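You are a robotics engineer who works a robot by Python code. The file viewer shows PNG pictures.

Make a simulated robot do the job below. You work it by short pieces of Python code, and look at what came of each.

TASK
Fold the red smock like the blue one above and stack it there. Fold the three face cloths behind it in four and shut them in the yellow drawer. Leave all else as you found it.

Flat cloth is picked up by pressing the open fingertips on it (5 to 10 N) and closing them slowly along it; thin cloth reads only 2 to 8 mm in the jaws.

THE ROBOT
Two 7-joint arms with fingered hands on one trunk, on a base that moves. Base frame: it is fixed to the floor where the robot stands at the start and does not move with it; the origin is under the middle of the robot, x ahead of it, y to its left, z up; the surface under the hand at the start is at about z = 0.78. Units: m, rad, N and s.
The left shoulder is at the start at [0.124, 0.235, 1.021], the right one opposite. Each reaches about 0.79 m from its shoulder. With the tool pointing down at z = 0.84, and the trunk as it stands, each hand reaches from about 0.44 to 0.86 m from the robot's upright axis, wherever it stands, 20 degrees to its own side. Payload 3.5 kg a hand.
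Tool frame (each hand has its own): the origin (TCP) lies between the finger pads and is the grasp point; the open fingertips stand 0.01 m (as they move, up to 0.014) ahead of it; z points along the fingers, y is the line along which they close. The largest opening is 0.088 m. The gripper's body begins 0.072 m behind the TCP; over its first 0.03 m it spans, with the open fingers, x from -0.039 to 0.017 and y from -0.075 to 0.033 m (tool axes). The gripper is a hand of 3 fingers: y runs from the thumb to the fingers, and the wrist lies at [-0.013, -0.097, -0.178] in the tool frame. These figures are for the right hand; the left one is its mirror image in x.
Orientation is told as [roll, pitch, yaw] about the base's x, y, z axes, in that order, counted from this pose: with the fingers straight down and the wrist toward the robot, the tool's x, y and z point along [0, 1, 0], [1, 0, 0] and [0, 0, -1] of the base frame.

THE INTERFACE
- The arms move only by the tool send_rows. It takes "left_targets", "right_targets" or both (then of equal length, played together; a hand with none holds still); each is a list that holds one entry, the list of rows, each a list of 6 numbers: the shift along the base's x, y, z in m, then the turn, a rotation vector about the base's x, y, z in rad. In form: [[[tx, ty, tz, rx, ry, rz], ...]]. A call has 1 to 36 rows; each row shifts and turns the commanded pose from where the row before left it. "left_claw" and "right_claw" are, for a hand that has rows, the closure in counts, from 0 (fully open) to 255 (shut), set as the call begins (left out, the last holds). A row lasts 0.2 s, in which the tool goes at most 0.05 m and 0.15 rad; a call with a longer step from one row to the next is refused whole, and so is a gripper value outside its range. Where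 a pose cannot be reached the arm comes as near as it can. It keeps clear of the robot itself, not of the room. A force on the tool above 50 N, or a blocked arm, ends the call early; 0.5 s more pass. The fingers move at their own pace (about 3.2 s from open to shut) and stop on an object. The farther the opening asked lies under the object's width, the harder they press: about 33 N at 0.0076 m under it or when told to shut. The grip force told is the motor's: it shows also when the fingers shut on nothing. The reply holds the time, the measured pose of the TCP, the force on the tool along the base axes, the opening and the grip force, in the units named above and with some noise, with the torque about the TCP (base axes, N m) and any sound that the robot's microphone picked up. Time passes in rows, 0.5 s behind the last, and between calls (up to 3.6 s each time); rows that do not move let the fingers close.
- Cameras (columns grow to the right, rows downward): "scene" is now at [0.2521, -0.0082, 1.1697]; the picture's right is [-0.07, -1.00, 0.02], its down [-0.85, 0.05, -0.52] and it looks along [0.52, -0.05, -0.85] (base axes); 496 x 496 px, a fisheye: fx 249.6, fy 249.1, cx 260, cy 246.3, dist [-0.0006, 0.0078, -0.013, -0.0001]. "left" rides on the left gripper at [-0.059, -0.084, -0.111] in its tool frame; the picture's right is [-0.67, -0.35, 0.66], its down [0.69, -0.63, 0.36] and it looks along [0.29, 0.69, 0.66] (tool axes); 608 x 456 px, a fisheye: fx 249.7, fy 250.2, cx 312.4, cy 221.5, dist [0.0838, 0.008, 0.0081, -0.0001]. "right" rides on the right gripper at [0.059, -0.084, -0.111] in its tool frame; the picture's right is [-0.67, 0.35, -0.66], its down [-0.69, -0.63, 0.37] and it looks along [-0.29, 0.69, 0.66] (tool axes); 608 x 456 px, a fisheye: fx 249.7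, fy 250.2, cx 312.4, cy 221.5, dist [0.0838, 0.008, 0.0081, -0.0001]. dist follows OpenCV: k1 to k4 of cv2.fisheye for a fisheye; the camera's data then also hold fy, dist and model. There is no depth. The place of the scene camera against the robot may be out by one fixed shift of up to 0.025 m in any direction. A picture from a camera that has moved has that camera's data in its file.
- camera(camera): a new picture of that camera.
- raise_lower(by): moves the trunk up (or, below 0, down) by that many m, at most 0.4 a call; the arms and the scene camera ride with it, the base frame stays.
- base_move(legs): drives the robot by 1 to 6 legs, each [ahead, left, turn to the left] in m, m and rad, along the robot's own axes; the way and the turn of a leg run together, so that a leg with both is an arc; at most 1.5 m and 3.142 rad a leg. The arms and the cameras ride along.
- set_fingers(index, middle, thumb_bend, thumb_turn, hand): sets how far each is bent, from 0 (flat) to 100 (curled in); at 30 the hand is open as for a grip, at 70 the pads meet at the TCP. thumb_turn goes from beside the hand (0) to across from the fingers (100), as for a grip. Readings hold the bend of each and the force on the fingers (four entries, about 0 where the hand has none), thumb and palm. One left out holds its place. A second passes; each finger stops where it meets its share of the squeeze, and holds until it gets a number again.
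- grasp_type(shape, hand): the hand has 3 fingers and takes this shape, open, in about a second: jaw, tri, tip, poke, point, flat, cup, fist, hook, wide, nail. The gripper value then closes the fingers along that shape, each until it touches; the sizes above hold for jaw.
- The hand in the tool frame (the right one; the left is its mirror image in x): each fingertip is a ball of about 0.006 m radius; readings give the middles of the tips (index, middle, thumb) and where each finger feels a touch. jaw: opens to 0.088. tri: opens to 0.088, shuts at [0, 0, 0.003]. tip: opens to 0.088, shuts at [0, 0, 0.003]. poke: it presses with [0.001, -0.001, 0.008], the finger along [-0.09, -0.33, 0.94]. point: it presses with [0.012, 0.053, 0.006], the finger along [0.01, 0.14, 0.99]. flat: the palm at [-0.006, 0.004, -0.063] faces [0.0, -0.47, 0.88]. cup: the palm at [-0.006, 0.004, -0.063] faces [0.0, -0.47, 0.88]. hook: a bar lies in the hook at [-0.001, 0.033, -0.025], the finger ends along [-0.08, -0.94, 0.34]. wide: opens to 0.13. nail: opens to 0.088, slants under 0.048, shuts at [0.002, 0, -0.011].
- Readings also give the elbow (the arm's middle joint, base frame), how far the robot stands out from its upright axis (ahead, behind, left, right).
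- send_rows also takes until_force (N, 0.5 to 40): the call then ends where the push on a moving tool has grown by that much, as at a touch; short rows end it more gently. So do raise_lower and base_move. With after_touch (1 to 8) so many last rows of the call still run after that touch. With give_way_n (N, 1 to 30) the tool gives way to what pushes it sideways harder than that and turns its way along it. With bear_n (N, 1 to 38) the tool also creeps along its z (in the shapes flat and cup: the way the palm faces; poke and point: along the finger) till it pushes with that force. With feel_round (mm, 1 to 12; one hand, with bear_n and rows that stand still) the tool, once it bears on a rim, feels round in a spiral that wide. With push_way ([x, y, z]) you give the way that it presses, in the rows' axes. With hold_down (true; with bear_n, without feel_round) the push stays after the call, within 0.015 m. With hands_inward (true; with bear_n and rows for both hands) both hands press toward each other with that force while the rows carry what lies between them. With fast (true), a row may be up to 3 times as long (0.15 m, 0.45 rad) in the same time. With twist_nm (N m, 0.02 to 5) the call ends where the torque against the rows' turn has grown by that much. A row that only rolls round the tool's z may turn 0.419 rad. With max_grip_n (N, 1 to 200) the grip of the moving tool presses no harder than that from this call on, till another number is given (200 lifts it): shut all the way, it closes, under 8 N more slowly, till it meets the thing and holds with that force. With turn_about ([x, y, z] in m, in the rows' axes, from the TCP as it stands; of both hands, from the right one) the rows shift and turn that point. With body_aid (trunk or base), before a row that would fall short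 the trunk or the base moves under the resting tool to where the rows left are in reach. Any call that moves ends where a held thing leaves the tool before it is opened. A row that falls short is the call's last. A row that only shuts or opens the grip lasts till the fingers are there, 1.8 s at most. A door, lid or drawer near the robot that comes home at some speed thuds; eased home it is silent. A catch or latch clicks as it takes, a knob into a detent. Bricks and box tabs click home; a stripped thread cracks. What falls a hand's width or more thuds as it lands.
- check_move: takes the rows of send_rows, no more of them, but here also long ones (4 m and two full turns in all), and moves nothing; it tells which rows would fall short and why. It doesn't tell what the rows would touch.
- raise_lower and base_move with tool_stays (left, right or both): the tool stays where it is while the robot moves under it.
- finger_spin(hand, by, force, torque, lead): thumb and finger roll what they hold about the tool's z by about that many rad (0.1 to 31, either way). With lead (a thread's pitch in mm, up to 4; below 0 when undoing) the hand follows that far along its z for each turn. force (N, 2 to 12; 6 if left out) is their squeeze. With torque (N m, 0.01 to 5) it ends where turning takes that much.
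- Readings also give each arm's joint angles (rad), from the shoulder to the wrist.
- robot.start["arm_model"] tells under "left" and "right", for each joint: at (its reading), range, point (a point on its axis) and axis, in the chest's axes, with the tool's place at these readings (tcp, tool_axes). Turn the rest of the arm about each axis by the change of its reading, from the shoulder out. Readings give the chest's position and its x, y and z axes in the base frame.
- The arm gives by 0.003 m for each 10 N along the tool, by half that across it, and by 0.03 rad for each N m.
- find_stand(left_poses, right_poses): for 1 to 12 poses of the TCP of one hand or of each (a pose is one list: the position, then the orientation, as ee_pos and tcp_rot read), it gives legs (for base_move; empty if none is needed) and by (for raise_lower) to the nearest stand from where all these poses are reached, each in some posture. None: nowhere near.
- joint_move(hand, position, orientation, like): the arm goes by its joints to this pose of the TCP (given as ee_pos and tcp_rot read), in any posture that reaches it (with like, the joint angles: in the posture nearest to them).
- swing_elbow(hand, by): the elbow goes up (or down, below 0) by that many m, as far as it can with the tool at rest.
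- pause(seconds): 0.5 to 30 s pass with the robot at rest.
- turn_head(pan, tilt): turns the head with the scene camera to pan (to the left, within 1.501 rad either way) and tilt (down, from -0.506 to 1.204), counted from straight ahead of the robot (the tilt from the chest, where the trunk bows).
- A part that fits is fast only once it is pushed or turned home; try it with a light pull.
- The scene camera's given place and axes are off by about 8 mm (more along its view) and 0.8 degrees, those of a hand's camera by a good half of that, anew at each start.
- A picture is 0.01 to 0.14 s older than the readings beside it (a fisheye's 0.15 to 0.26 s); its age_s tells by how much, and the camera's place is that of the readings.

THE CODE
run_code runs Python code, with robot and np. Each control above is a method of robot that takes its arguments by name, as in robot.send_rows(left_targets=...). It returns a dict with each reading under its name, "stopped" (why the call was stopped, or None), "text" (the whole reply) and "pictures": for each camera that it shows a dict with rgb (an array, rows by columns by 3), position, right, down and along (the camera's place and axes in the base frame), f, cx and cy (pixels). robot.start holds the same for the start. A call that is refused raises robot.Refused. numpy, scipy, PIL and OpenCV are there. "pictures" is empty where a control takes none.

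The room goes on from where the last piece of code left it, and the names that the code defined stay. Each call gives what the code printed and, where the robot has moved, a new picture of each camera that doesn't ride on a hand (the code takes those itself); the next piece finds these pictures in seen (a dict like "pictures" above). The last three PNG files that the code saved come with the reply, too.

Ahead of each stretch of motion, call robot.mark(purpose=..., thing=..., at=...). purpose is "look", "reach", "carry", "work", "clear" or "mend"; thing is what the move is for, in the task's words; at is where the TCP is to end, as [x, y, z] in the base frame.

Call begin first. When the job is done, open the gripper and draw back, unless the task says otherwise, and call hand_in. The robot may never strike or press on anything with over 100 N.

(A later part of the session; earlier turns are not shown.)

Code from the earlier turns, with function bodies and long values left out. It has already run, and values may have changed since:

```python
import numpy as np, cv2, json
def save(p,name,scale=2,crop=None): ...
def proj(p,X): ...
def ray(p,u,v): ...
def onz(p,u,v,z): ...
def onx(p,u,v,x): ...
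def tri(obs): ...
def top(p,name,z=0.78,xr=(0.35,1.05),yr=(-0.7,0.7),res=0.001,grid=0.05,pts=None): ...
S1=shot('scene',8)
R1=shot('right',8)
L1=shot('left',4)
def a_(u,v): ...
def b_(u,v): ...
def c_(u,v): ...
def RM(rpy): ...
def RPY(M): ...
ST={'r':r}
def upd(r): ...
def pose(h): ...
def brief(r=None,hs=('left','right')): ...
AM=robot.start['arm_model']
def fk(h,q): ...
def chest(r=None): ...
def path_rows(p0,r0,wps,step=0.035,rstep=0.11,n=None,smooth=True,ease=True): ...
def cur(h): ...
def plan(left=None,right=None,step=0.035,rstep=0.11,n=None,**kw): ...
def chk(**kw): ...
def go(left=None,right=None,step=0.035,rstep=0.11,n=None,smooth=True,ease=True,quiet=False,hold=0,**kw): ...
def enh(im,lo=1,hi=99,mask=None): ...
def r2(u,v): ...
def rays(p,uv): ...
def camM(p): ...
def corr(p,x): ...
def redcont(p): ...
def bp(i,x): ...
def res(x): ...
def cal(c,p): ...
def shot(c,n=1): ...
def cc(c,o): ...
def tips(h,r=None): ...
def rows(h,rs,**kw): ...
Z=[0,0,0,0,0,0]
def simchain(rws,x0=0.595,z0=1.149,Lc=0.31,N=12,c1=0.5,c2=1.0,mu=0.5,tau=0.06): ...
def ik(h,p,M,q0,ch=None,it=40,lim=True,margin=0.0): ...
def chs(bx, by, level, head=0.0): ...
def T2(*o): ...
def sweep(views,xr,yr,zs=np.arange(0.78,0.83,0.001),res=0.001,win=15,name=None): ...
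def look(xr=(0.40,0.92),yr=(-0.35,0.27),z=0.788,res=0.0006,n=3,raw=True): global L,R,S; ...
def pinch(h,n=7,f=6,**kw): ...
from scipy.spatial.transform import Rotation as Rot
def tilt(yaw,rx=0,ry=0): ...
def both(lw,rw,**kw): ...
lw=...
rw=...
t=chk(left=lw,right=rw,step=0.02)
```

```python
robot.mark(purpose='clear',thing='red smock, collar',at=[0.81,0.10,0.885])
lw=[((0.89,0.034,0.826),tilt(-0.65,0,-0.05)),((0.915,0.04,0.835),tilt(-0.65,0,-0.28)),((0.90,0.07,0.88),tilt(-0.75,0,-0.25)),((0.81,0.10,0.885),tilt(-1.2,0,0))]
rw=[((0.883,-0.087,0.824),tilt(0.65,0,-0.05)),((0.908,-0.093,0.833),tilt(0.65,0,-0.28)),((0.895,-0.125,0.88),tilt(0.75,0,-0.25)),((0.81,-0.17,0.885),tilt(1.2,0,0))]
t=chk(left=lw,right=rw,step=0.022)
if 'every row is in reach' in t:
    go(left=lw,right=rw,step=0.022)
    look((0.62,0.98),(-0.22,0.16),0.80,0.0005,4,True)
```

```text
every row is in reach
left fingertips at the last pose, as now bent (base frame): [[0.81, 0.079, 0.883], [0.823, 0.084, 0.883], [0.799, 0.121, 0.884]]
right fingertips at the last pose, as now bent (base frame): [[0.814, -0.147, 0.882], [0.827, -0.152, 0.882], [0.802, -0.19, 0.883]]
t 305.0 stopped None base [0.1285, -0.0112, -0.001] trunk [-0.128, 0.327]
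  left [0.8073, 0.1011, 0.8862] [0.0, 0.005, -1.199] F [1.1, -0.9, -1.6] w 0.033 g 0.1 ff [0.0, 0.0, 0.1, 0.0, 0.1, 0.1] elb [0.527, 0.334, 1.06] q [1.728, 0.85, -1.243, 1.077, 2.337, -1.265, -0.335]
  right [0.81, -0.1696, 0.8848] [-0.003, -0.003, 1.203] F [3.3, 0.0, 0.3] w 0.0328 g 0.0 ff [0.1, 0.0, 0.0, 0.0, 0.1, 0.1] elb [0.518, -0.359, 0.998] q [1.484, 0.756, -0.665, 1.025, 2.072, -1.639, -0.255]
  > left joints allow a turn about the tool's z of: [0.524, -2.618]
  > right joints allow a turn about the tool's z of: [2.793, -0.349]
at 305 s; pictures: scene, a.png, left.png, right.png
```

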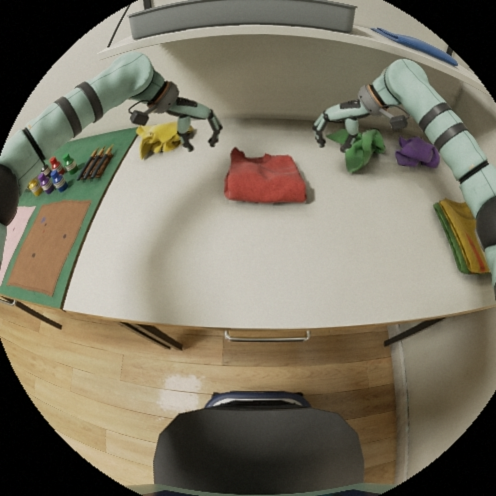

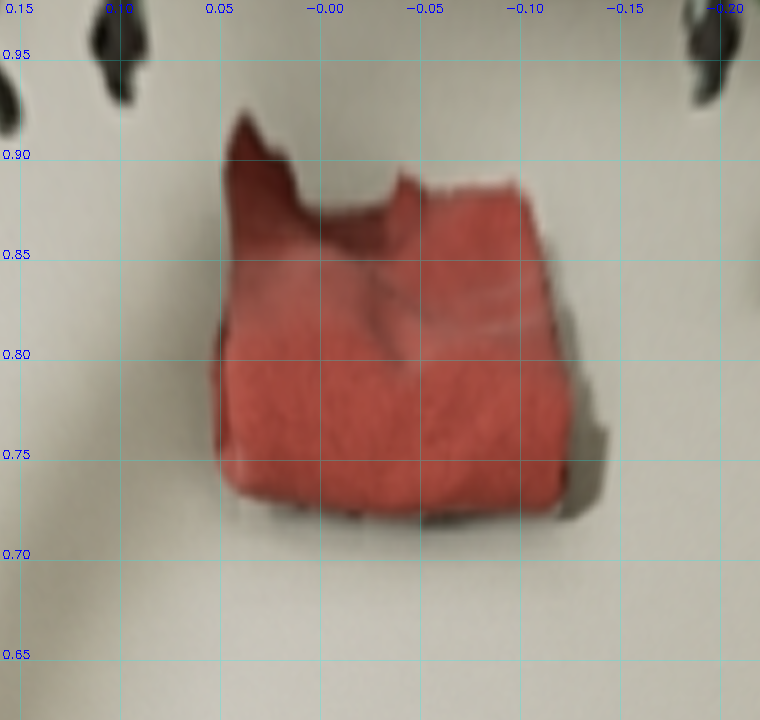

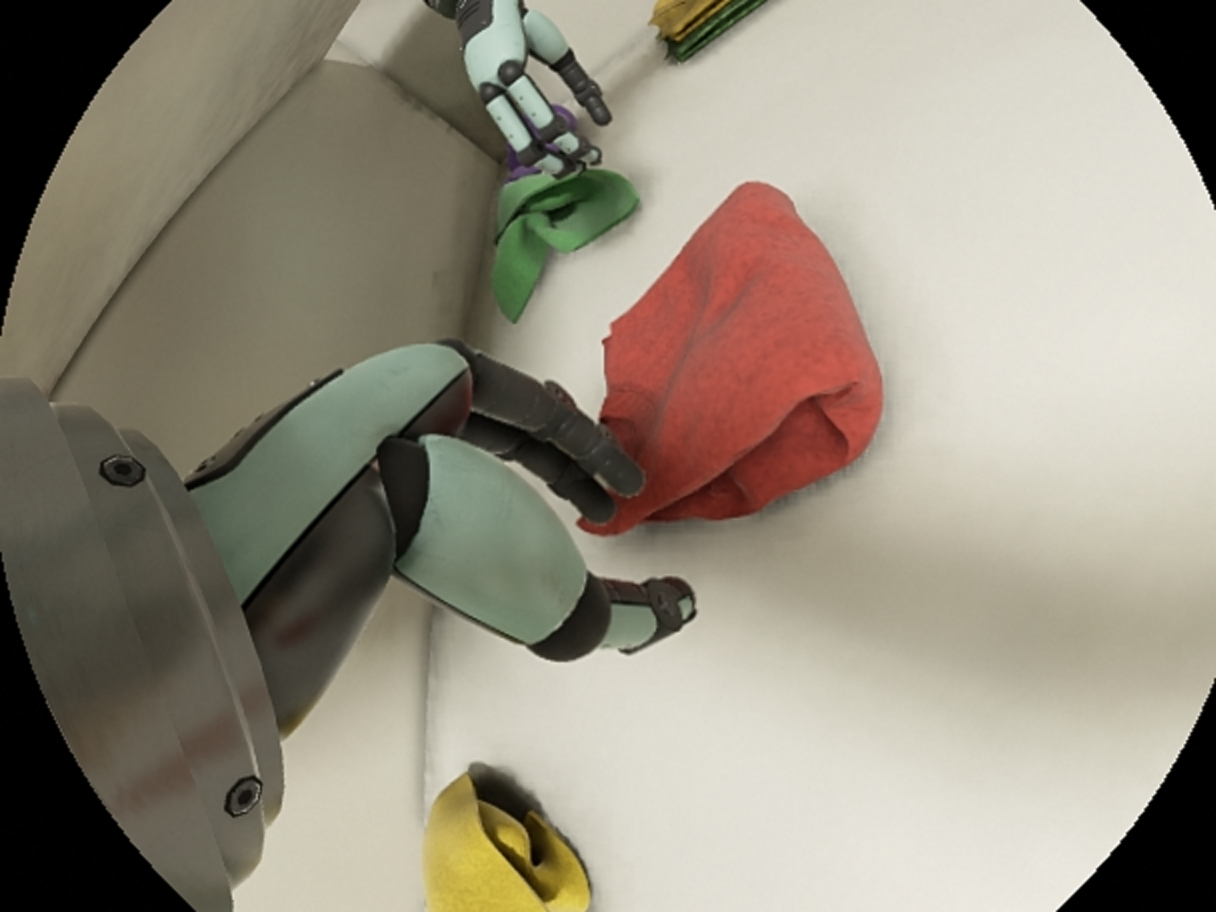

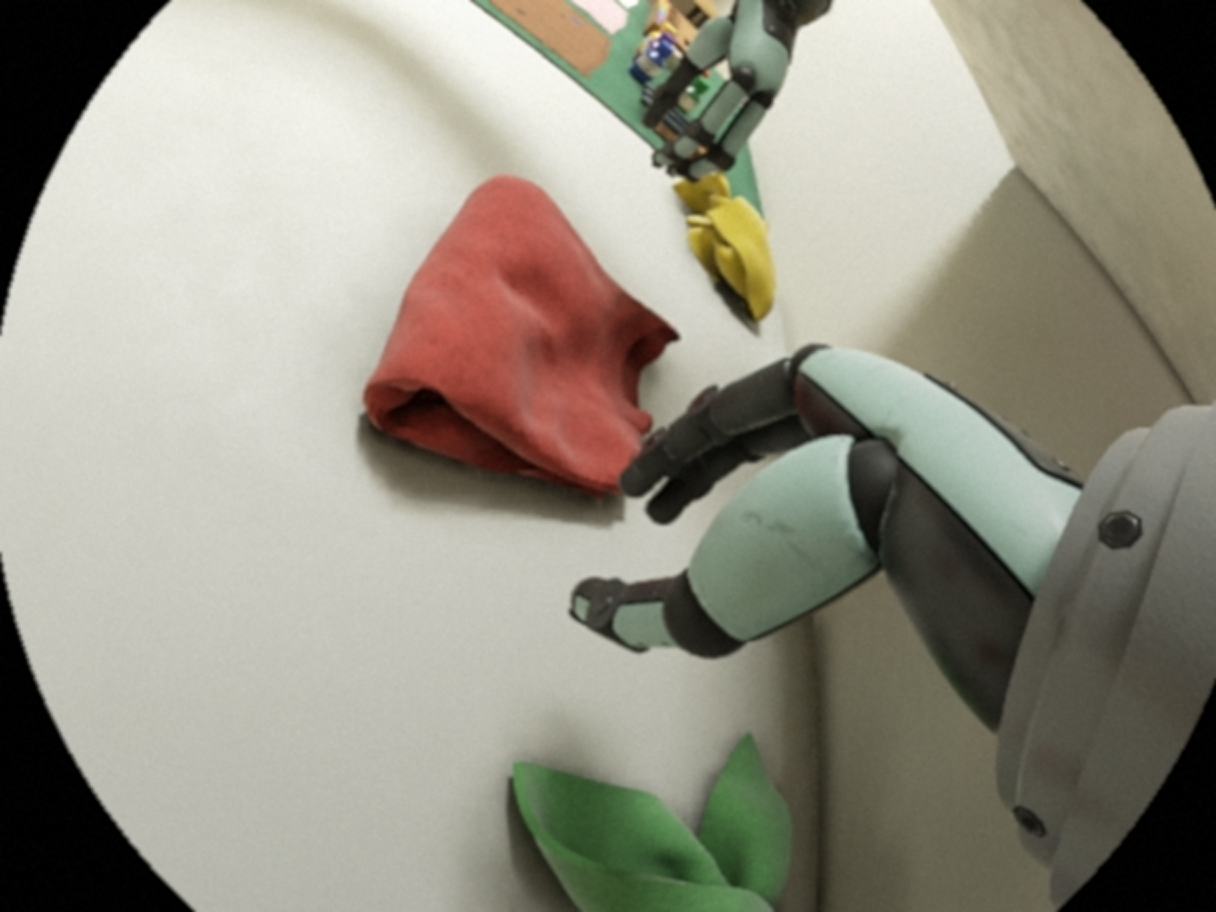

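```python
L=shot('left',4);R=shot('right',6);S=shot('scene',6)
print('collar tip',T2((L,578,522,2),(R,679,336,2)))
zz,cc=sweep([L,R,S],(0.68,0.92),(-0.15,0.08),zs=np.arange(0.78,0.87,0.002),res=0.001,win=21)
np.set_printoptions(linewidth=200,suppress=True)
print('x rows 0.92..0.68, y cols 0.08..-0.15')
print(((zz[10::15,10::15]-0.781)*1000).round().astype(int))
print((cc[10::15,10::15]*100).round().astype(int))
save(L,'left.png',5,(270,70,460,285));save(R,'right.png',5,(160,70,360,275))
print({k:v for k,v in ST['r'].items() if k not in('text','pictures')})
```

```text
collar tip (array([0.9078, 0.0353, 0.8112]), array([0.0026, 0.0026]))
x rows 0.92..0.68, y cols 0.08..-0.15
[[29 31 29 27 19 -1 55 33 87 27 45 47 61 49 33]
 [69 29 29 17  5 -1  1  9 11 21 27 37 15 33 51]
 [27 25 25 17 75 59 37 35 27 23 29 15 57 35 65]
 [29 79 29 11 29 55 -1 35 19 83 41 17 11 11 11]
 [33  7 31 29 29 21 39 19 19 21 85 21 19 83 11]
 [37 35 33 35 27 61 81 21 -1 21 23 21 21 67 67]
 [45 41 79 15 39 37 19 13  3 73 17 71 23 21  1]
 [49 29 29  9 15 13 47 17 35 75 13 75 25 25  7]
 [33 51  9  5  7 49 51 43 43 67 15 29 65 11  9]
 [37  5 43 23 49 57 51 47 47 21  9  3 71 37 37]
 [37 51 51 51 59 57 23 31 83 83 27  5 43 37  9]
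 [49 49 15 13  9  7  5  9  3 -1 -1 57 43 37 31]
 [21 -1 17 79 87 87  7  5 87 -1 61 53 87 85 31]
 [23  1 -1 -1 11 73  7  5 87 -1 61 55 11 85 15]
 [15 15 15 29 13 13 13 15 13 13 13 83 57 65 65]
 [39 27 39 15  7 33  7 17 31 -1 13 11  9 67 67]]
[[17 52 32 31 13 23 21 15 16 29 15 12 31 43 52]
 [31 51 51 29 25 24 18 18 17 30 26 21 34 23 29]
 [25 37 42 12 16 26 11 25 26 32 26 33 22 23 26]
 [29 19 29 15 19 11 20 26 29 20 25 27 21 25 46]
 [41 24 36 12 45 17 16 34 46 29 26 35 42 19 29]
 [41 19 31 25 35 16 12 31 44 22 17 22 47 23 29]
 [40 15 17 19 21 19 23 27 22 20 24 23 29 24 29]
 [33 21 24 15 18 20 19 16 21 16 16 19 30 32 22]
 [40 27 22 29 16 10 21 38 24 22 15 15 29 20 29]
 [40 23 26 11 22 20 31 45 35 16 12 21 25 37 25]
 [35 28 34 15 25 33 22 27 22 24 23 21 35 36 35]
 [31 13 25 30 18 29 26 32 13 23 17 13 24 33 43]
 [35 32 16 13 17 18  4  7 14 17 21 23 17 23 28]
 [51 36 28 18 11 15  8  8 24 16 26 23 19 24 18]
 [49 44 36 25 27 28 35 35 25 29 28 15 16 18 19]
 [63 56 50 39 42 42 52 48 40 37 33 36 30 36 21]]
{'stopped': None, 'time': 305.0, 'left_ee_pos': [0.8073, 0.1011, 0.8862], 'left_tcp_rot': [0.0, 0.005, -1.199], 'left_ft_force': [1.1, -0.9, -1.6], 'left_wrist_torque': [0.17, 0.01, -0.04], 'left_width': 0.033, 'left_grip_force': 0.1, 'left_shape': 'jaw', 'left_bend': [56.0, 56.0, 55.0, 100.0], 'left_finger forces': [0.0, 0.0, 0.1, 0.0, 0.1, 0.1], 'left_fingertips': [[-0.005, 0.0217, 0.0025], [0.0086, 0.0219, 0.0029], [0.0003, -0.0219, 0.0021]], 'left_joint angles': [1.728, 0.85, -1.243, 1.077, 2.337, -1.265, -0.335], 'left_elbow': [0.527, 0.334, 1.06], 'right_ee_pos': [0.81, -0.1696, 0.8848], 'right_tcp_rot': [-0.003, -0.003, 1.203], 'right_ft_force': [3.3, 0.0, 0.3], 'right_wrist_torque': [0.05, 0.41, 0.5], 'right_width': 0.0328, 'right_grip_force': 0.0, 'right_shape': 'jaw', 'right_bend':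 [56.0, 56.0, 55.0, 100.0], 'right_finger forces': [0.1, 0.0, 0.0, 0.0, 0.1, 0.1], 'right_fingertips': [[0.0047, 0.0225, 0.0037], [-0.0087, 0.0226, 0.0031], [-0.0007, -0.0226, 0.0023]], 'right_joint angles': [1.484, 0.756, -0.665, 1.025, 2.072, -1.639, -0.255], 'right_elbow': [0.518, -0.359, 0.998], "left joints allow a turn about the tool's z of": [0.524, -2.618], "right joints allow a turn about the tool's z of": [2.793, -0.349], 'trunk travel left (down, up)': [-0.128, 0.327], 'robot x, y, heading': [0.1285, -0.0112, -0.001], 'stands out': [0.72, 0.26, 0.41, 0.42], 'chest position': [0.1866, -0.0097, 1.042], 'chest axes': [[0.9595, -0.0072, -0.2815], [0.0075, 1.0, 0.0001], [0.2815, -0.0022, 0.9596]], 'head pan, tilt': [0.002, 0.723]}
at 305 s; pictures: left.png, right.png
```

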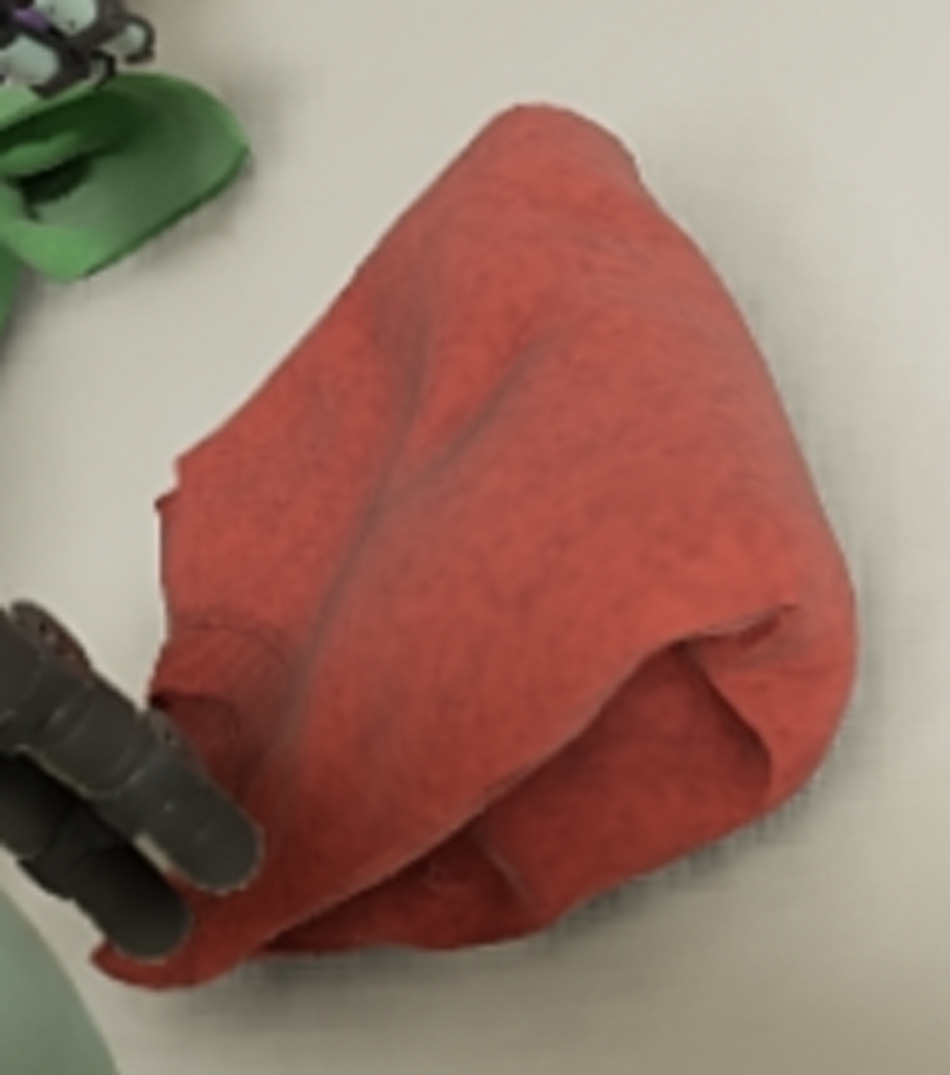

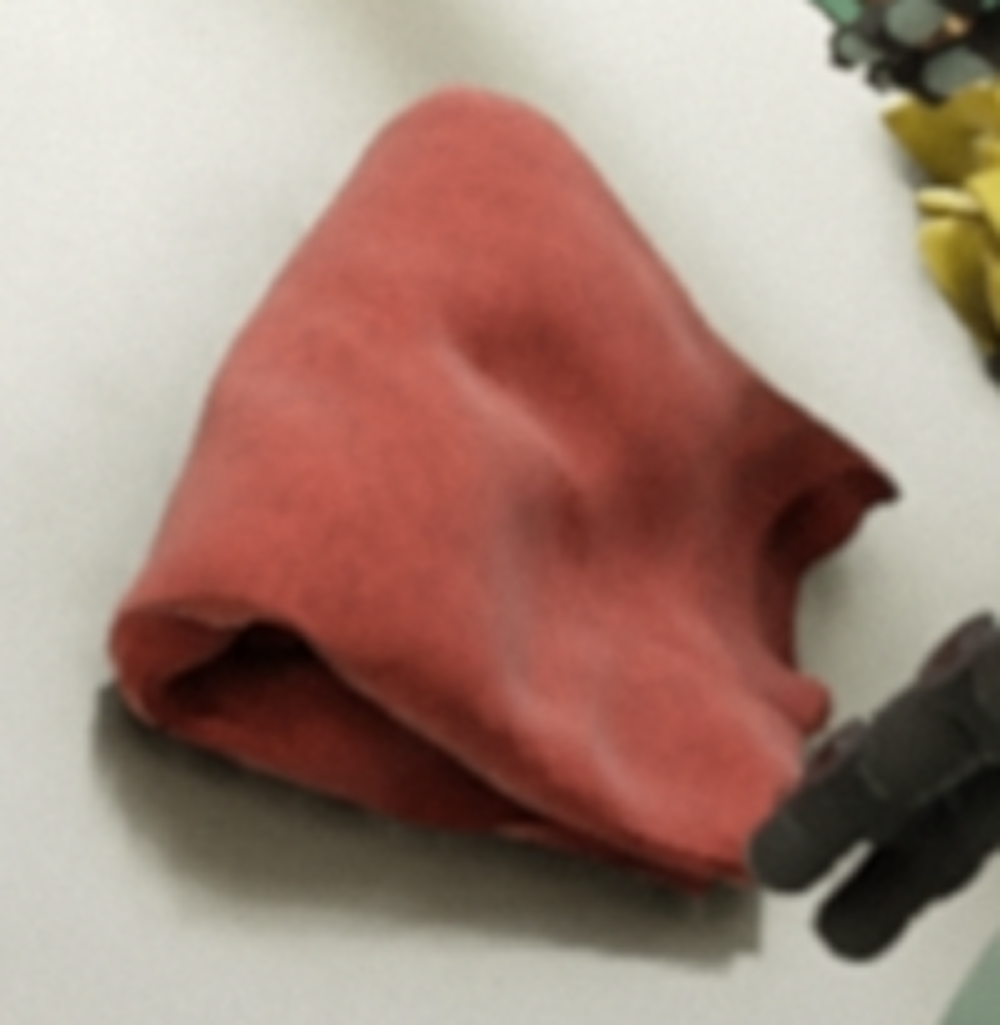

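```python
print(robot.start['stands out'],robot.start['trunk travel left (down, up)'],robot.start['chest position'])
for z in (0.1,0.2,0.3,0.4): print(z,onz(S,260,392,z).round(3),onz(S,207,405,z).round(3),onz(S,310,405,z).round(3))
for z in (0.7,0.8,0.9,0.95): print('chest',z,onz(S,260,410,z).round(3))
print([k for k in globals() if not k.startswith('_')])
for lp,rp in (((0.972,-0.315,1.17),(0.958,-0.458,1.17)),):
    for yl,yr_ in ((-1.3,1.1),(-1.1,0.9)):
        r=robot.find_stand(left_poses=[list(lp)+[0,0,yl],[lp[0]-0.1,lp[1],1.24,0,0,yl]],right_poses=[list(rp)+[0,0,yr_],[rp[0]-0.1,rp[1],1.24,0,0,yr_]])
        print(r['text'])
```

```text
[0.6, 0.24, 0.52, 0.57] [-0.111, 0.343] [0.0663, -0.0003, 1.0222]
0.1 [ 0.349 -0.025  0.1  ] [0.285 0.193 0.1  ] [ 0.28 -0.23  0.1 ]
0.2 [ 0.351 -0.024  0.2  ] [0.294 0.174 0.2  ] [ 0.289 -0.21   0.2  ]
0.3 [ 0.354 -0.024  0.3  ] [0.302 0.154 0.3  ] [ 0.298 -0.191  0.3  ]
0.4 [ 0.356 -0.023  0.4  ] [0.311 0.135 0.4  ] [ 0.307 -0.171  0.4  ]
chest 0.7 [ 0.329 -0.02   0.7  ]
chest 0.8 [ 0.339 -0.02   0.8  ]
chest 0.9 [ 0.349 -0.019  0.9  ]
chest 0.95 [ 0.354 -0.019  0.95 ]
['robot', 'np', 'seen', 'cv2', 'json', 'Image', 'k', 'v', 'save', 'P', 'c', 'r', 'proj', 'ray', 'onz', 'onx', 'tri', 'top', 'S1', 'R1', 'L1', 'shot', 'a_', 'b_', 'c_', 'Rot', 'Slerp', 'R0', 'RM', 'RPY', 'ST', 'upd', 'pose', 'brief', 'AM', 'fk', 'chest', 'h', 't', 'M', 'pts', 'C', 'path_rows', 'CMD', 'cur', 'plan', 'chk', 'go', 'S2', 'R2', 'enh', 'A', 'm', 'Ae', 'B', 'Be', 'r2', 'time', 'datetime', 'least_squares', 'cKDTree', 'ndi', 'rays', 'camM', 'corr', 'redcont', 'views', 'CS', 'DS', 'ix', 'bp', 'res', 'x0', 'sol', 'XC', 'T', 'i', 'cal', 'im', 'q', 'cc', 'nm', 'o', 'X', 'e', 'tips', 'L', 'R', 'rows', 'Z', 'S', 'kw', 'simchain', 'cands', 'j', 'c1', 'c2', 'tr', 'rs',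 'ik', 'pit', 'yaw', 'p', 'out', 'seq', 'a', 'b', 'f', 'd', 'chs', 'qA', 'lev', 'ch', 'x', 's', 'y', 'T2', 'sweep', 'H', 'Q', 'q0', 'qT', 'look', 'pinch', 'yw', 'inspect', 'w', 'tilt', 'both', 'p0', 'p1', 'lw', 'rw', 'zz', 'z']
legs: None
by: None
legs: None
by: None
at 305 s; pictures: scene
```

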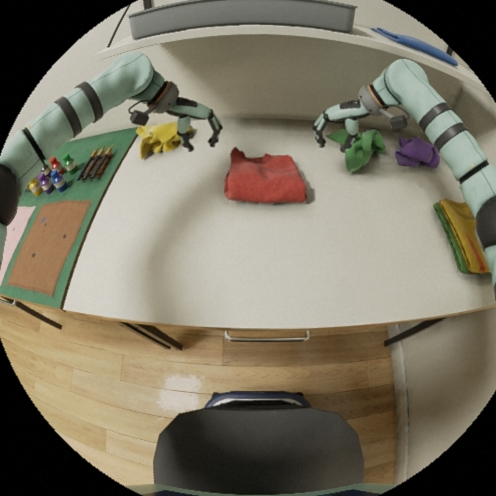

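```python
save(S1,'a.png',2)
def fs(lp=None,rp=None):
    kw={}
    if lp: kw['left_poses']=[list(map(float,list(p)+list(o))) for p,o in lp]
    if rp: kw['right_poses']=[list(map(float,list(p)+list(o))) for p,o in rp]
    r=robot.find_stand(**kw);return r['text'].replace('\n',' ')
lp,rp=(0.972,-0.315,1.17),(0.958,-0.458,1.17)
for yl,yr_ in ((-1.3,1.1),(-1.1,0.9),(-0.9,0.6),(-0.7,0.4),(-1.2,0.4)):
    for pit in (0,-0.3,-0.6):
        print(yl,yr_,pit,'both',fs([(lp,tilt(yl,0,pit))],[(rp,tilt(yr_,0,pit))]),'| L',fs([(lp,tilt(yl,0,pit))],None),'| R',fs(None,[(rp,tilt(yr_,0,pit))]))
save(R1,'right.png',2);save(L1,'left.png',2)
```

```text
-1.3 1.1 0 both legs: None by: None | L legs: [[0.15, -0.075, 0.0], [0.0, 0.0, -1.571]] by: 0.2 | R legs: [[0.15, -0.375, 0.0], [0.0, 0.0, 1.571]] by: 0.2
-1.3 1.1 -0.3 both legs: None by: None | L legs: [[0.15, -0.3, 0.0], [0.0, 0.0, -1.047]] by: 0.0 | R legs: [[0.15, -0.3, 0.0], [0.0, 0.0, 0.524]] by: 0.0
-1.3 1.1 -0.6 both legs: [[0.15, -0.375, 0.0]] by: 0.1 | L legs: [[0.15, -0.375, 0.0], [0.0, 0.0, -0.262]] by: 0.1 | R legs: [[0.15, -0.225, 0.0], [0.0, 0.0, 0.262]] by: 0.0
-1.1 0.9 0 both legs: None by: None | L legs: [[0.15, -0.075, 0.0], [0.0, 0.0, -1.571]] by: 0.1 | R legs: [[0.15, -0.3, 0.0], [0.0, 0.0, 0.524]] by: 0.0
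-1.1 0.9 -0.3 both legs: None by: None | L legs: [[0.15, -0.3, 0.0], [0.0, 0.0, -1.047]] by: 0.0 | R legs: [[0.15, -0.3, 0.0], [0.0, 0.0, 0.524]] by: 0.0
-1.1 0.9 -0.6 both legs: [[0.15, -0.375, 0.0]] by: 0.1 | L legs: [[0.15, -0.3, 0.0], [0.0, 0.0, -0.262]] by: 0.1 | R legs: [[0.15, -0.15, 0.0], [0.0, 0.0, 0.262]] by: 0.1
-0.9 0.6 0 both legs: None by: None | L legs: [[0.15, 0.0, 0.0], [0.0, 0.0, -1.571]] by: 0.1 | R legs: [[0.15, -0.3, 0.0], [0.0, 0.0, 0.524]] by: 0.0
-0.9 0.6 -0.3 both legs: [[0.15, -0.375, 0.0]] by: 0.1 | L legs: [[0.075, -0.15, 0.0], [0.0, 0.0, -1.047]] by: 0.1 | R legs: [[0.15, -0.225, 0.0], [0.0, 0.0, 0.262]] by: 0.1
-0.9 0.6 -0.6 both legs: [[0.15, -0.375, 0.0]] by: 0.1 | L legs: [[0.15, -0.3, 0.0], [0.0, 0.0, -0.262]] by: 0.0 | R legs: [[0.15, -0.225, 0.0]] by: 0.0
-0.7 0.4 0 both legs: None by: None | L legs: [[0.15, 0.0, 0.0], [0.0, 0.0, -1.571]] by: 0.1 | R legs: [[0.15, -0.3, 0.0], [0.0, 0.0, 0.524]] by: 0.0
-0.7 0.4 -0.3 both legs: [[0.15, -0.3, 0.0]] by: 0.1 | L legs: [[0.15, -0.375, 0.0], [0.0, 0.0, -0.262]] by: 0.1 | R legs: [[0.15, -0.15, 0.0], [0.0, 0.0, 0.262]] by: 0.1
-0.7 0.4 -0.6 both legs: [[0.15, -0.375, 0.0]] by: 0.0 | L legs: [[0.15, -0.225, 0.0], [0.0, 0.0, -0.262]] by: 0.0 | R legs: [[0.15, -0.15, 0.0]] by: 0.0
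-1.2 0.4 0 both legs: None by: None | L legs: [[0.15, 0.0, 0.0], [0.0, 0.0, -1.571]] by: 0.2 | R legs: [[0.15, -0.3, 0.0], [0.0, 0.0, 0.524]] by: 0.0
-1.2 0.4 -0.3 both legs: None by: None | L legs: [[0.15, -0.3, 0.0], [0.0, 0.0, -1.047]] by: 0.0 | R legs: [[0.15, -0.15, 0.0], [0.0, 0.0, 0.262]] by: 0.1
-1.2 0.4 -0.6 both legs: [[0.15, -0.375, 0.0]] by: 0.0 | L legs: [[0.15, -0.3, 0.0], [0.0, 0.0, -0.262]] by: 0.1 | R legs: [[0.15, -0.15, 0.0]] by: 0.0
at 305 s; pictures: scene, a.png, right.png, left.png
```

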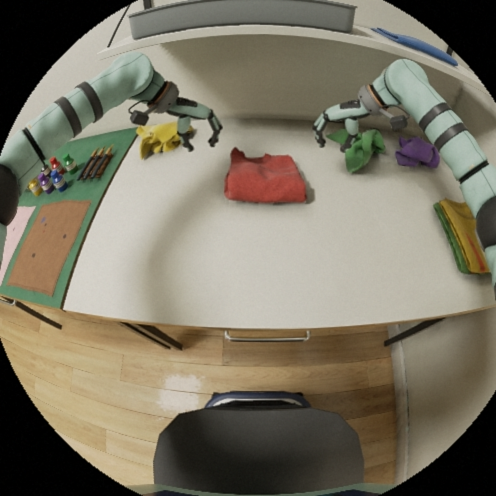

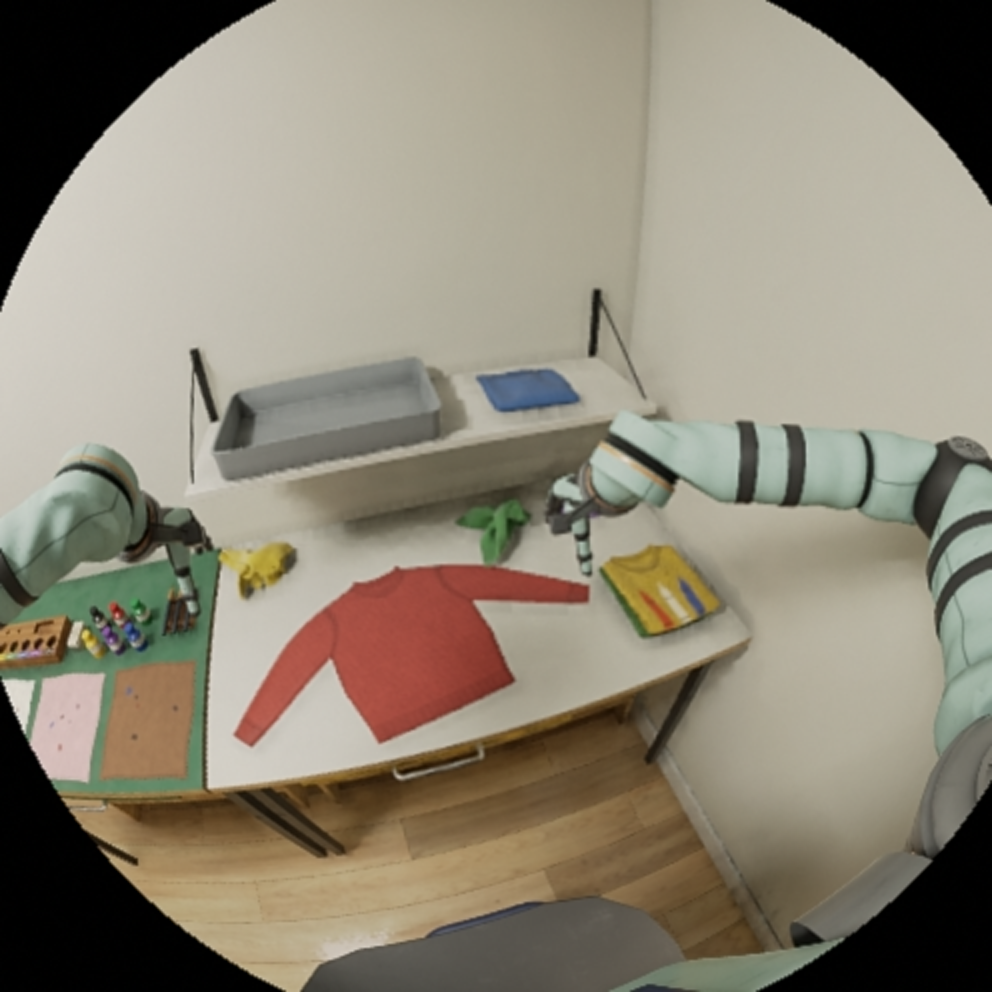

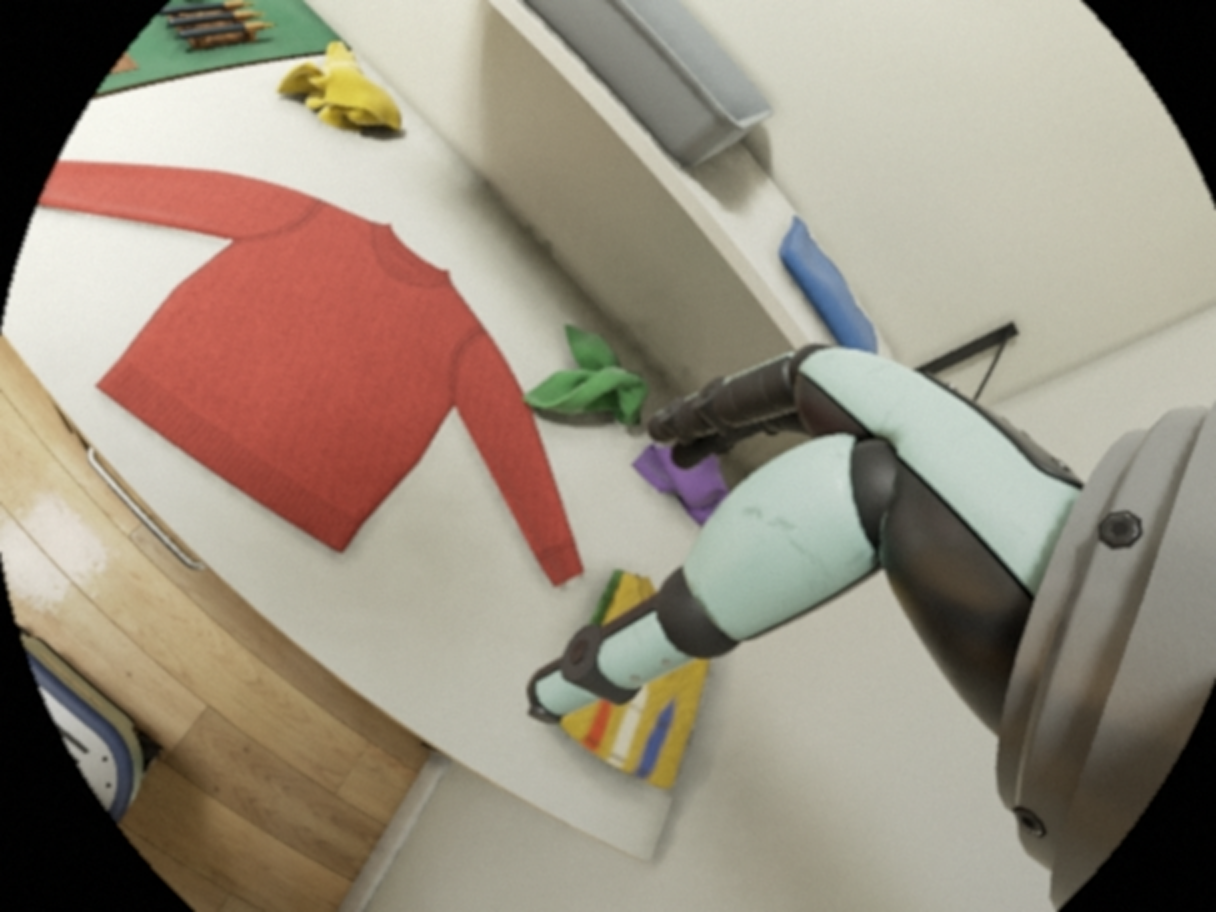

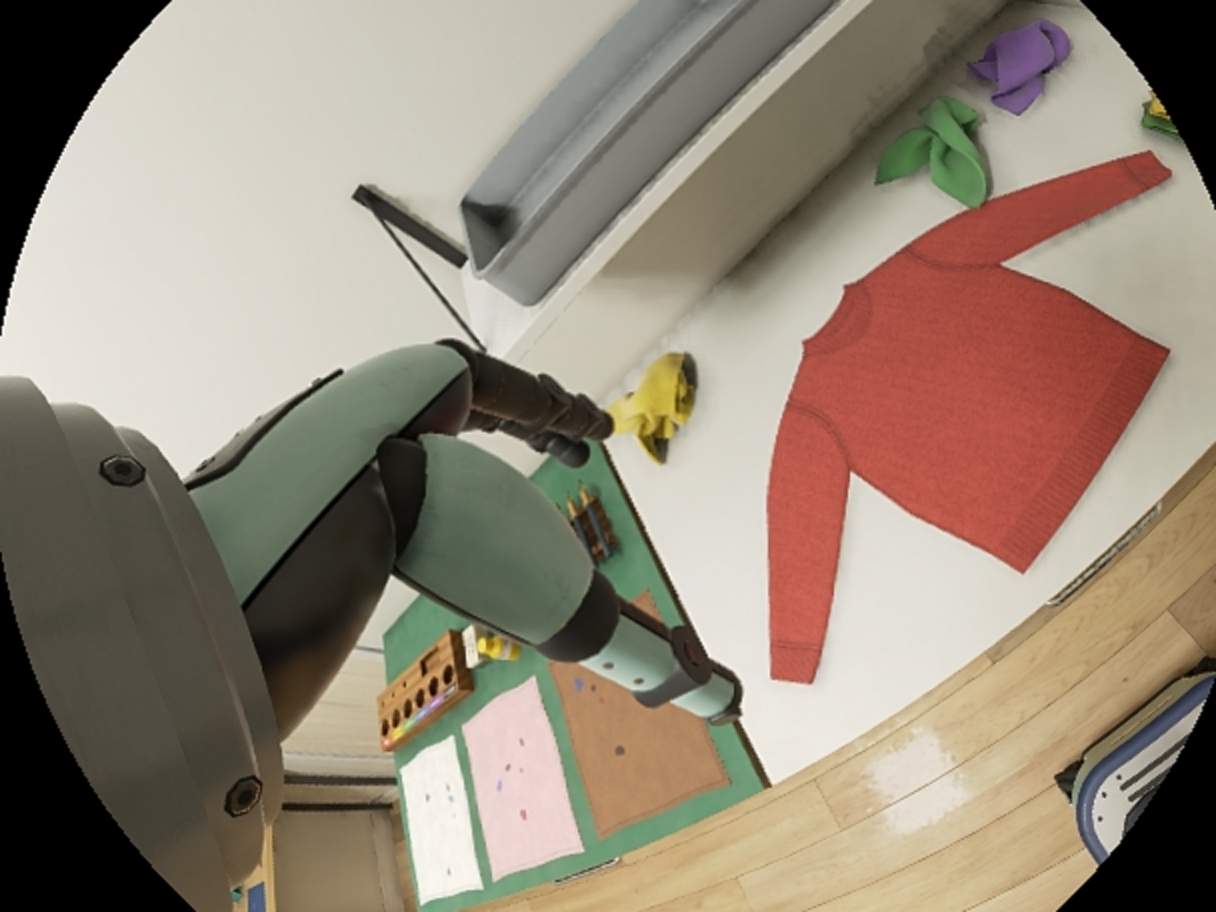

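```python
r=ST['r'];ql=np.array(r['left_joint angles']);qr=np.array(r['right_joint angles'])
print(AM['left']['range'],AM['right']['range'])
def rz(a): return Rot.from_euler('z',a).as_matrix()
def reachmargin(h,p,M,q0,ch):
    q,e,pts=ik(h,p,M,q0,ch,it=80,margin=0.05);return q,e,pts
for bx,by,hd in ((0.28,-0.30,0),(0.28,-0.33,-0.05),(0.28,-0.25,-0.15),(0.30,-0.30,-0.1),(0.28,-0.36,0)):
  for lev in (0.128,0.2,0.273):
    ch=chs(bx,by,lev,hd)
    for yw,pit in ((1.1,-0.3),(1.1,-0.5),(0.9,-0.4)):
        a=reachmargin('left',(0.967,-0.315,1.17),rz(-0.09)@RM(tilt(-yw,0,pit)),ql,ch)
        b=reachmargin('right',(0.953,-0.458,1.17),rz(-0.09)@RM(tilt(yw,0,pit)),qr,ch)
        print(bx,by,hd,lev,yw,pit,'L e%.3f q4 %.2f'%(a[1],a[0][3]),'R e%.3f q4 %.2f'%(b[1],b[0][3]),'Relb',b[2][3].round(2),'Rwr',b[2][5].round(2),'Rsh',b[2][1].round(2))
```

```text
[[-1.15192, 2.96706], [-0.40143, 2.56563], [-2.56563, 2.56563], [0.03491, 2.51327], [-2.86234, 2.86234], [-2.86234, 2.86234], [-3.00197, 3.00197]] [[-1.15192, 2.96706], [-0.40143, 2.56563], [-2.56563, 2.56563], [0.03491, 2.51327], [-2.86234, 2.86234], [-2.86234, 2.86234], [-3.00197, 3.00197]]
0.28 -0.3 0 0.128 1.1 -0.3 L e0.000 q4 0.42 R e0.000 q4 1.00 Relb [ 0.66 -0.64  1.14] Rwr [ 0.86 -0.54  1.33] Rsh [ 0.4  -0.53  1.05]
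0.28 -0.3 0 0.128 1.1 -0.5 L e0.000 q4 0.93 R e0.000 q4 1.27 Relb [ 0.66 -0.67  1.12] Rwr [ 0.83 -0.54  1.31] Rsh [ 0.4  -0.53  1.05]
0.28 -0.3 0 0.128 0.9 -0.4 L e0.000 q4 0.91 R e0.000 q4 1.26 Relb [ 0.66 -0.66  1.13] Rwr [ 0.83 -0.53  1.31] Rsh [ 0.4  -0.53  1.05]
0.28 -0.3 0 0.2 1.1 -0.3 L e0.000 q4 0.52 R e0.000 q4 1.06 Relb [ 0.64 -0.65  1.18] Rwr [ 0.86 -0.54  1.33] Rsh [ 0.36 -0.53  1.13]
0.28 -0.3 0 0.2 1.1 -0.5 L e0.000 q4 0.95 R e0.000 q4 1.30 Relb [ 0.63 -0.67  1.15] Rwr [ 0.83 -0.54  1.31] Rsh [ 0.36 -0.53  1.13]
0.28 -0.3 0 0.2 0.9 -0.4 L e0.000 q4 0.94 R e0.000 q4 1.30 Relb [ 0.63 -0.67  1.16] Rwr [ 0.83 -0.53  1.31] Rsh [ 0.36 -0.53  1.13]
0.28 -0.3 0 0.273 1.1 -0.3 L e0.001 q4 0.20 R e0.000 q4 0.99 Relb [ 0.61 -0.64  1.22] Rwr [ 0.86 -0.54  1.33] Rsh [ 0.33 -0.53  1.21]
0.28 -0.3 0 0.273 1.1 -0.5 L e0.000 q4 0.85 R e0.000 q4 1.24 Relb [ 0.6  -0.67  1.19] Rwr [ 0.83 -0.54  1.31] Rsh [ 0.33 -0.54  1.21]
0.28 -0.3 0 0.273 0.9 -0.4 L e0.000 q4 0.84 R e0.000 q4 1.24 Relb [ 0.6  -0.67  1.2 ] Rwr [ 0.83 -0.53  1.31] Rsh [ 0.33 -0.54  1.21]
0.28 -0.33 -0.05 0.128 1.1 -0.3 L e0.000 q4 0.74 R e0.000 q4 0.91 Relb [ 0.66 -0.64  1.15] Rwr [ 0.86 -0.54  1.33] Rsh [ 0.38 -0.57  1.05]
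0.28 -0.33 -0.05 0.128 1.1 -0.5 L e0.000 q4 1.08 R e0.000 q4 1.20 Relb [ 0.66 -0.67  1.13] Rwr [ 0.83 -0.54  1.31] Rsh [ 0.38 -0.57  1.05]
0.28 -0.33 -0.05 0.128 0.9 -0.4 L e0.000 q4 1.07 R e0.000 q4 1.19 Relb [ 0.65 -0.67  1.14] Rwr [ 0.83 -0.53  1.31] Rsh [ 0.38 -0.57  1.05]
0.28 -0.33 -0.05 0.2 1.1 -0.3 L e0.000 q4 0.79 R e0.000 q4 0.96 Relb [ 0.64 -0.65  1.19] Rwr [ 0.86 -0.54  1.33] Rsh [ 0.35 -0.57  1.13]
0.28 -0.33 -0.05 0.2 1.1 -0.5 L e0.000 q4 1.11 R e0.000 q4 1.23 Relb [ 0.63 -0.68  1.16] Rwr [ 0.83 -0.54  1.31] Rsh [ 0.35 -0.57  1.13]
0.28 -0.33 -0.05 0.2 0.9 -0.4 L e0.000 q4 1.10 R e0.000 q4 1.22 Relb [ 0.63 -0.68  1.17] Rwr [ 0.83 -0.53  1.31] Rsh [ 0.35 -0.57  1.13]
0.28 -0.33 -0.05 0.273 1.1 -0.3 L e0.000 q4 0.67 R e0.000 q4 0.89 Relb [ 0.61 -0.64  1.23] Rwr [ 0.86 -0.54  1.33] Rsh [ 0.32 -0.57  1.21]
0.28 -0.33 -0.05 0.273 1.1 -0.5 L e0.000 q4 1.02 R e0.000 q4 1.16 Relb [ 0.6  -0.67  1.2 ] Rwr [ 0.83 -0.54  1.31] Rsh [ 0.32 -0.57  1.21]
0.28 -0.33 -0.05 0.273 0.9 -0.4 L e0.000 q4 1.02 R e0.000 q4 1.16 Relb [ 0.6  -0.67  1.21] Rwr [ 0.83 -0.53  1.31] Rsh [ 0.32 -0.57  1.21]
0.28 -0.25 -0.15 0.128 1.1 -0.3 L e0.000 q4 0.75 R e0.000 q4 0.66 Relb [ 0.63 -0.58  1.16] Rwr [ 0.86 -0.54  1.33] Rsh [ 0.36 -0.5   1.05]
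0.28 -0.25 -0.15 0.128 1.1 -0.5 L e0.000 q4 1.09 R e0.000 q4 1.03 Relb [ 0.63 -0.62  1.13] Rwr [ 0.83 -0.54  1.31] Rsh [ 0.36 -0.5   1.05]
0.28 -0.25 -0.15 0.128 0.9 -0.4 L e0.000 q4 1.07 R e0.000 q4 1.03 Relb [ 0.62 -0.62  1.13] Rwr [ 0.83 -0.53  1.31] Rsh [ 0.36 -0.5   1.05]
0.28 -0.25 -0.15 0.2 1.1 -0.3 L e0.000 q4 0.81 R e0.000 q4 0.71 Relb [ 0.61 -0.58  1.2 ] Rwr [ 0.86 -0.54  1.33] Rsh [ 0.33 -0.49  1.13]
0.28 -0.25 -0.15 0.2 1.1 -0.5 L e0.000 q4 1.12 R e0.000 q4 1.05 Relb [ 0.6  -0.62  1.16] Rwr [ 0.83 -0.54  1.31] Rsh [ 0.33 -0.49  1.13]
0.28 -0.25 -0.15 0.2 0.9 -0.4 L e0.000 q4 1.10 R e0.000 q4 1.06 Relb [ 0.6  -0.62  1.17] Rwr [ 0.83 -0.53  1.31] Rsh [ 0.33 -0.49  1.13]
0.28 -0.25 -0.15 0.273 1.1 -0.3 L e0.000 q4 0.70 R e0.000 q4 0.56 Relb [ 0.59 -0.56  1.24] Rwr [ 0.86 -0.54  1.33] Rsh [ 0.3  -0.49  1.21]
0.28 -0.25 -0.15 0.273 1.1 -0.5 L e0.000 q4 1.04 R e0.000 q4 0.96 Relb [ 0.57 -0.61  1.2 ] Rwr [ 0.83 -0.54  1.31] Rsh [ 0.3  -0.49  1.21]
0.28 -0.25 -0.15 0.273 0.9 -0.4 L e0.000 q4 1.02 R e0.000 q4 0.97 Relb [ 0.57 -0.61  1.21] Rwr [ 0.83 -0.53  1.31] Rsh [ 0.3  -0.49  1.21]
0.3 -0.3 -0.1 0.128 1.1 -0.3 L e0.000 q4 0.96 R e0.000 q4 0.98 Relb [ 0.66 -0.64  1.15] Rwr [ 0.86 -0.54  1.33] Rsh [ 0.39 -0.54  1.05]
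0.3 -0.3 -0.1 0.128 1.1 -0.5 L e0.000 q4 1.23 R e0.000 q4 1.25 Relb [ 0.66 -0.67  1.12] Rwr [ 0.83 -0.54  1.31] Rsh [ 0.39 -0.54  1.05]
0.3 -0.3 -0.1 0.128 0.9 -0.4 L e0.000 q4 1.22 R e0.000 q4 1.24 Relb [ 0.65 -0.67  1.13] Rwr [ 0.83 -0.53  1.31] Rsh [ 0.39 -0.54  1.05]
0.3 -0.3 -0.1 0.2 1.1 -0.3 L e0.000 q4 1.01 R e0.000 q4 1.03 Relb [ 0.64 -0.65  1.18] Rwr [ 0.86 -0.54  1.33] Rsh [ 0.36 -0.54  1.13]
0.3 -0.3 -0.1 0.2 1.1 -0.5 L e0.000 q4 1.27 R e0.000 q4 1.28 Relb [ 0.63 -0.67  1.16] Rwr [ 0.83 -0.54  1.31] Rsh [ 0.36 -0.54  1.13]
0.3 -0.3 -0.1 0.2 0.9 -0.4 L e0.000 q4 1.26 R e0.000 q4 1.28 Relb [ 0.63 -0.67  1.17] Rwr [ 0.83 -0.53  1.31] Rsh [ 0.36 -0.54  1.13]
0.3 -0.3 -0.1 0.273 1.1 -0.3 L e0.000 q4 0.94 R e0.000 q4 0.96 Relb [ 0.61 -0.64  1.22] Rwr [ 0.86 -0.54  1.33] Rsh [ 0.33 -0.54  1.21]
0.3 -0.3 -0.1 0.273 1.1 -0.5 L e0.000 q4 1.21 R e0.000 q4 1.22 Relb [ 0.6  -0.67  1.19] Rwr [ 0.83 -0.54  1.31] Rsh [ 0.33 -0.54  1.21]
0.3 -0.3 -0.1 0.273 0.9 -0.4 L e0.000 q4 1.20 R e0.000 q4 1.22 Relb [ 0.6  -0.67  1.2 ] Rwr [ 0.83 -0.53  1.31] Rsh [ 0.33 -0.54  1.21]
0.28 -0.36 0 0.128 1.1 -0.3 L e0.000 q4 0.66 R e0.000 q4 0.99 Relb [ 0.67 -0.66  1.15] Rwr [ 0.86 -0.54  1.33] Rsh [ 0.4  -0.59  1.05]
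0.28 -0.36 0 0.128 1.1 -0.5 L e0.000 q4 1.04 R e0.000 q4 1.25 Relb [ 0.67 -0.69  1.13] Rwr [ 0.83 -0.54  1.31] Rsh [ 0.4  -0.59  1.05]
0.28 -0.36 0 0.128 0.9 -0.4 L e0.000 q4 1.03 R e0.000 q4 1.24 Relb [ 0.67 -0.69  1.14] Rwr [ 0.83 -0.53  1.31] Rsh [ 0.4  -0.59  1.05]
0.28 -0.36 0 0.2 1.1 -0.3 L e0.000 q4 0.72 R e0.000 q4 1.04 Relb [ 0.65 -0.67  1.18] Rwr [ 0.86 -0.54  1.33] Rsh [ 0.36 -0.59  1.13]
0.28 -0.36 0 0.2 1.1 -0.5 L e0.000 q4 1.06 R e0.000 q4 1.29 Relb [ 0.65 -0.7   1.16] Rwr [ 0.83 -0.54  1.31] Rsh [ 0.36 -0.59  1.13]
0.28 -0.36 0 0.2 0.9 -0.4 L e0.000 q4 1.06 R e0.000 q4 1.28 Relb [ 0.64 -0.7   1.17] Rwr [ 0.83 -0.53  1.31] Rsh [ 0.36 -0.59  1.13]
0.28 -0.36 0 0.273 1.1 -0.3 L e0.000 q4 0.58 R e0.000 q4 0.97 Relb [ 0.62 -0.67  1.22] Rwr [ 0.86 -0.54  1.33] Rsh [ 0.33 -0.59  1.21]
0.28 -0.36 0 0.273 1.1 -0.5 L e0.000 q4 0.97 R e0.000 q4 1.22 Relb [ 0.62 -0.69  1.2 ] Rwr [ 0.83 -0.54  1.31] Rsh [ 0.33 -0.59  1.21]
0.28 -0.36 0 0.273 0.9 -0.4 L e0.000 q4 0.97 R e0.000 q4 1.22 Relb [ 0.62 -0.69  1.21] Rwr [ 0.83 -0.53  1.31] Rsh [ 0.33 -0.59  1.21]
at 305 s; pictures: none, as the robot has not moved
```

```python
OL=tilt(-1.15,0,-0.35);OR=tilt(1.15,0,-0.35)
lw=[((0.755,0.04,0.865),OL),((0.748,0.026,0.83),None),((0.748,0.026,0.797),None)]
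rw=[((0.752,-0.112,0.865),OR),((0.745,-0.098,0.83),None),((0.745,-0.098,0.797),None)]
t=chk(left=lw,right=rw,step=0.025)
if 'every row is in reach' in t:
    robot.mark(purpose='work',thing='red smock, press the fold',at=[0.748,0.026,0.797])
    go(left=lw,right=rw,step=0.025,hold=2)
    robot.mark(purpose='reach',thing='red smock, sides',at=[0.795,0.045,0.85])
    go(left=[((0.752,0.028,0.84),None),((0.795,0.048,0.86),None)],right=[((0.749,-0.10,0.84),None),((0.792,-0.118,0.86),None)],step=0.025,left_claw=110,right_claw=110)
    look((0.62,0.98),(-0.22,0.16),0.80,0.0005,4,True)
```

```text
every row is in reach
left fingertips at the last pose, as now bent (base frame): [[0.753, 0.004, 0.795], [0.765, 0.009, 0.8], [0.74, 0.046, 0.792]]
right fingertips at the last pose, as now bent (base frame): [[0.75, -0.076, 0.796], [0.762, -0.082, 0.8], [0.737, -0.118, 0.792]]
t 307.5 stopped None base [0.1286, -0.0112, -0.001] trunk [-0.128, 0.327]
  left [0.7475, 0.0241, 0.8011] [0.323, -0.157, -1.178] F [1.6, -2.5, 7.1] w 0.0284 g 5.1 ff [0.0, 0.1, 0.0, 0.1, 0.0, 0.1] elb [0.515, 0.362, 1.022] q [1.592, 0.911, -1.403, 1.696, 1.216, -0.654, 0.325]
  right [0.7441, -0.0972, 0.7999] [-0.319, -0.15, 1.171] F [1.7, 1.1, 8.3] w 0.0278 g 4.8 ff [0.0, 0.0, 0.0, 0.1, 0.0, 0.1] elb [0.463, -0.4, 0.904] q [1.098, 0.792, -0.696, 1.724, 1.34, -1.122, -0.012]
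  > left_mean force: [1.4, -1.35, 6.89]
  > right_mean force: [1.97, -0.45, 7.91]
  > left joints allow a turn about the tool's z of: [0.0, -2.618]
  > right joints allow a turn about the tool's z of: [2.269, -4.014]
t 309.6 stopped None base [0.1285, -0.0112, -0.001] trunk [-0.128, 0.327]
  left [0.7954, 0.0493, 0.8553] [0.321, -0.147, -1.178] F [-0.9, 0.5, -1.9] w 0.0498 g 0.1 ff [0.0, 0.1, 0.0, 0.1, 0.1, 0.1] elb [0.517, 0.36, 1.055] q [1.702, 0.939, -1.386, 1.527, 1.623, -0.686, -0.028]
  right [0.7925, -0.1188, 0.8572] [-0.318, -0.141, 1.171] F [1.4, -0.3, 0.4] w 0.05 g 0.0 ff [0.0, 0.1, 0.1, 0.1, 0.1, 0.1] elb [0.488, -0.392, 0.945] q [1.26, 0.81, -0.663, 1.541, 1.552, -1.203, -0.133]
  > left joints allow a turn about the tool's z of: [1.396, 0.0]
  > right joints allow a turn about the tool's z of: [2.967, -1.745]
at 310 s; pictures: scene, a.png, left.png, right.png
```

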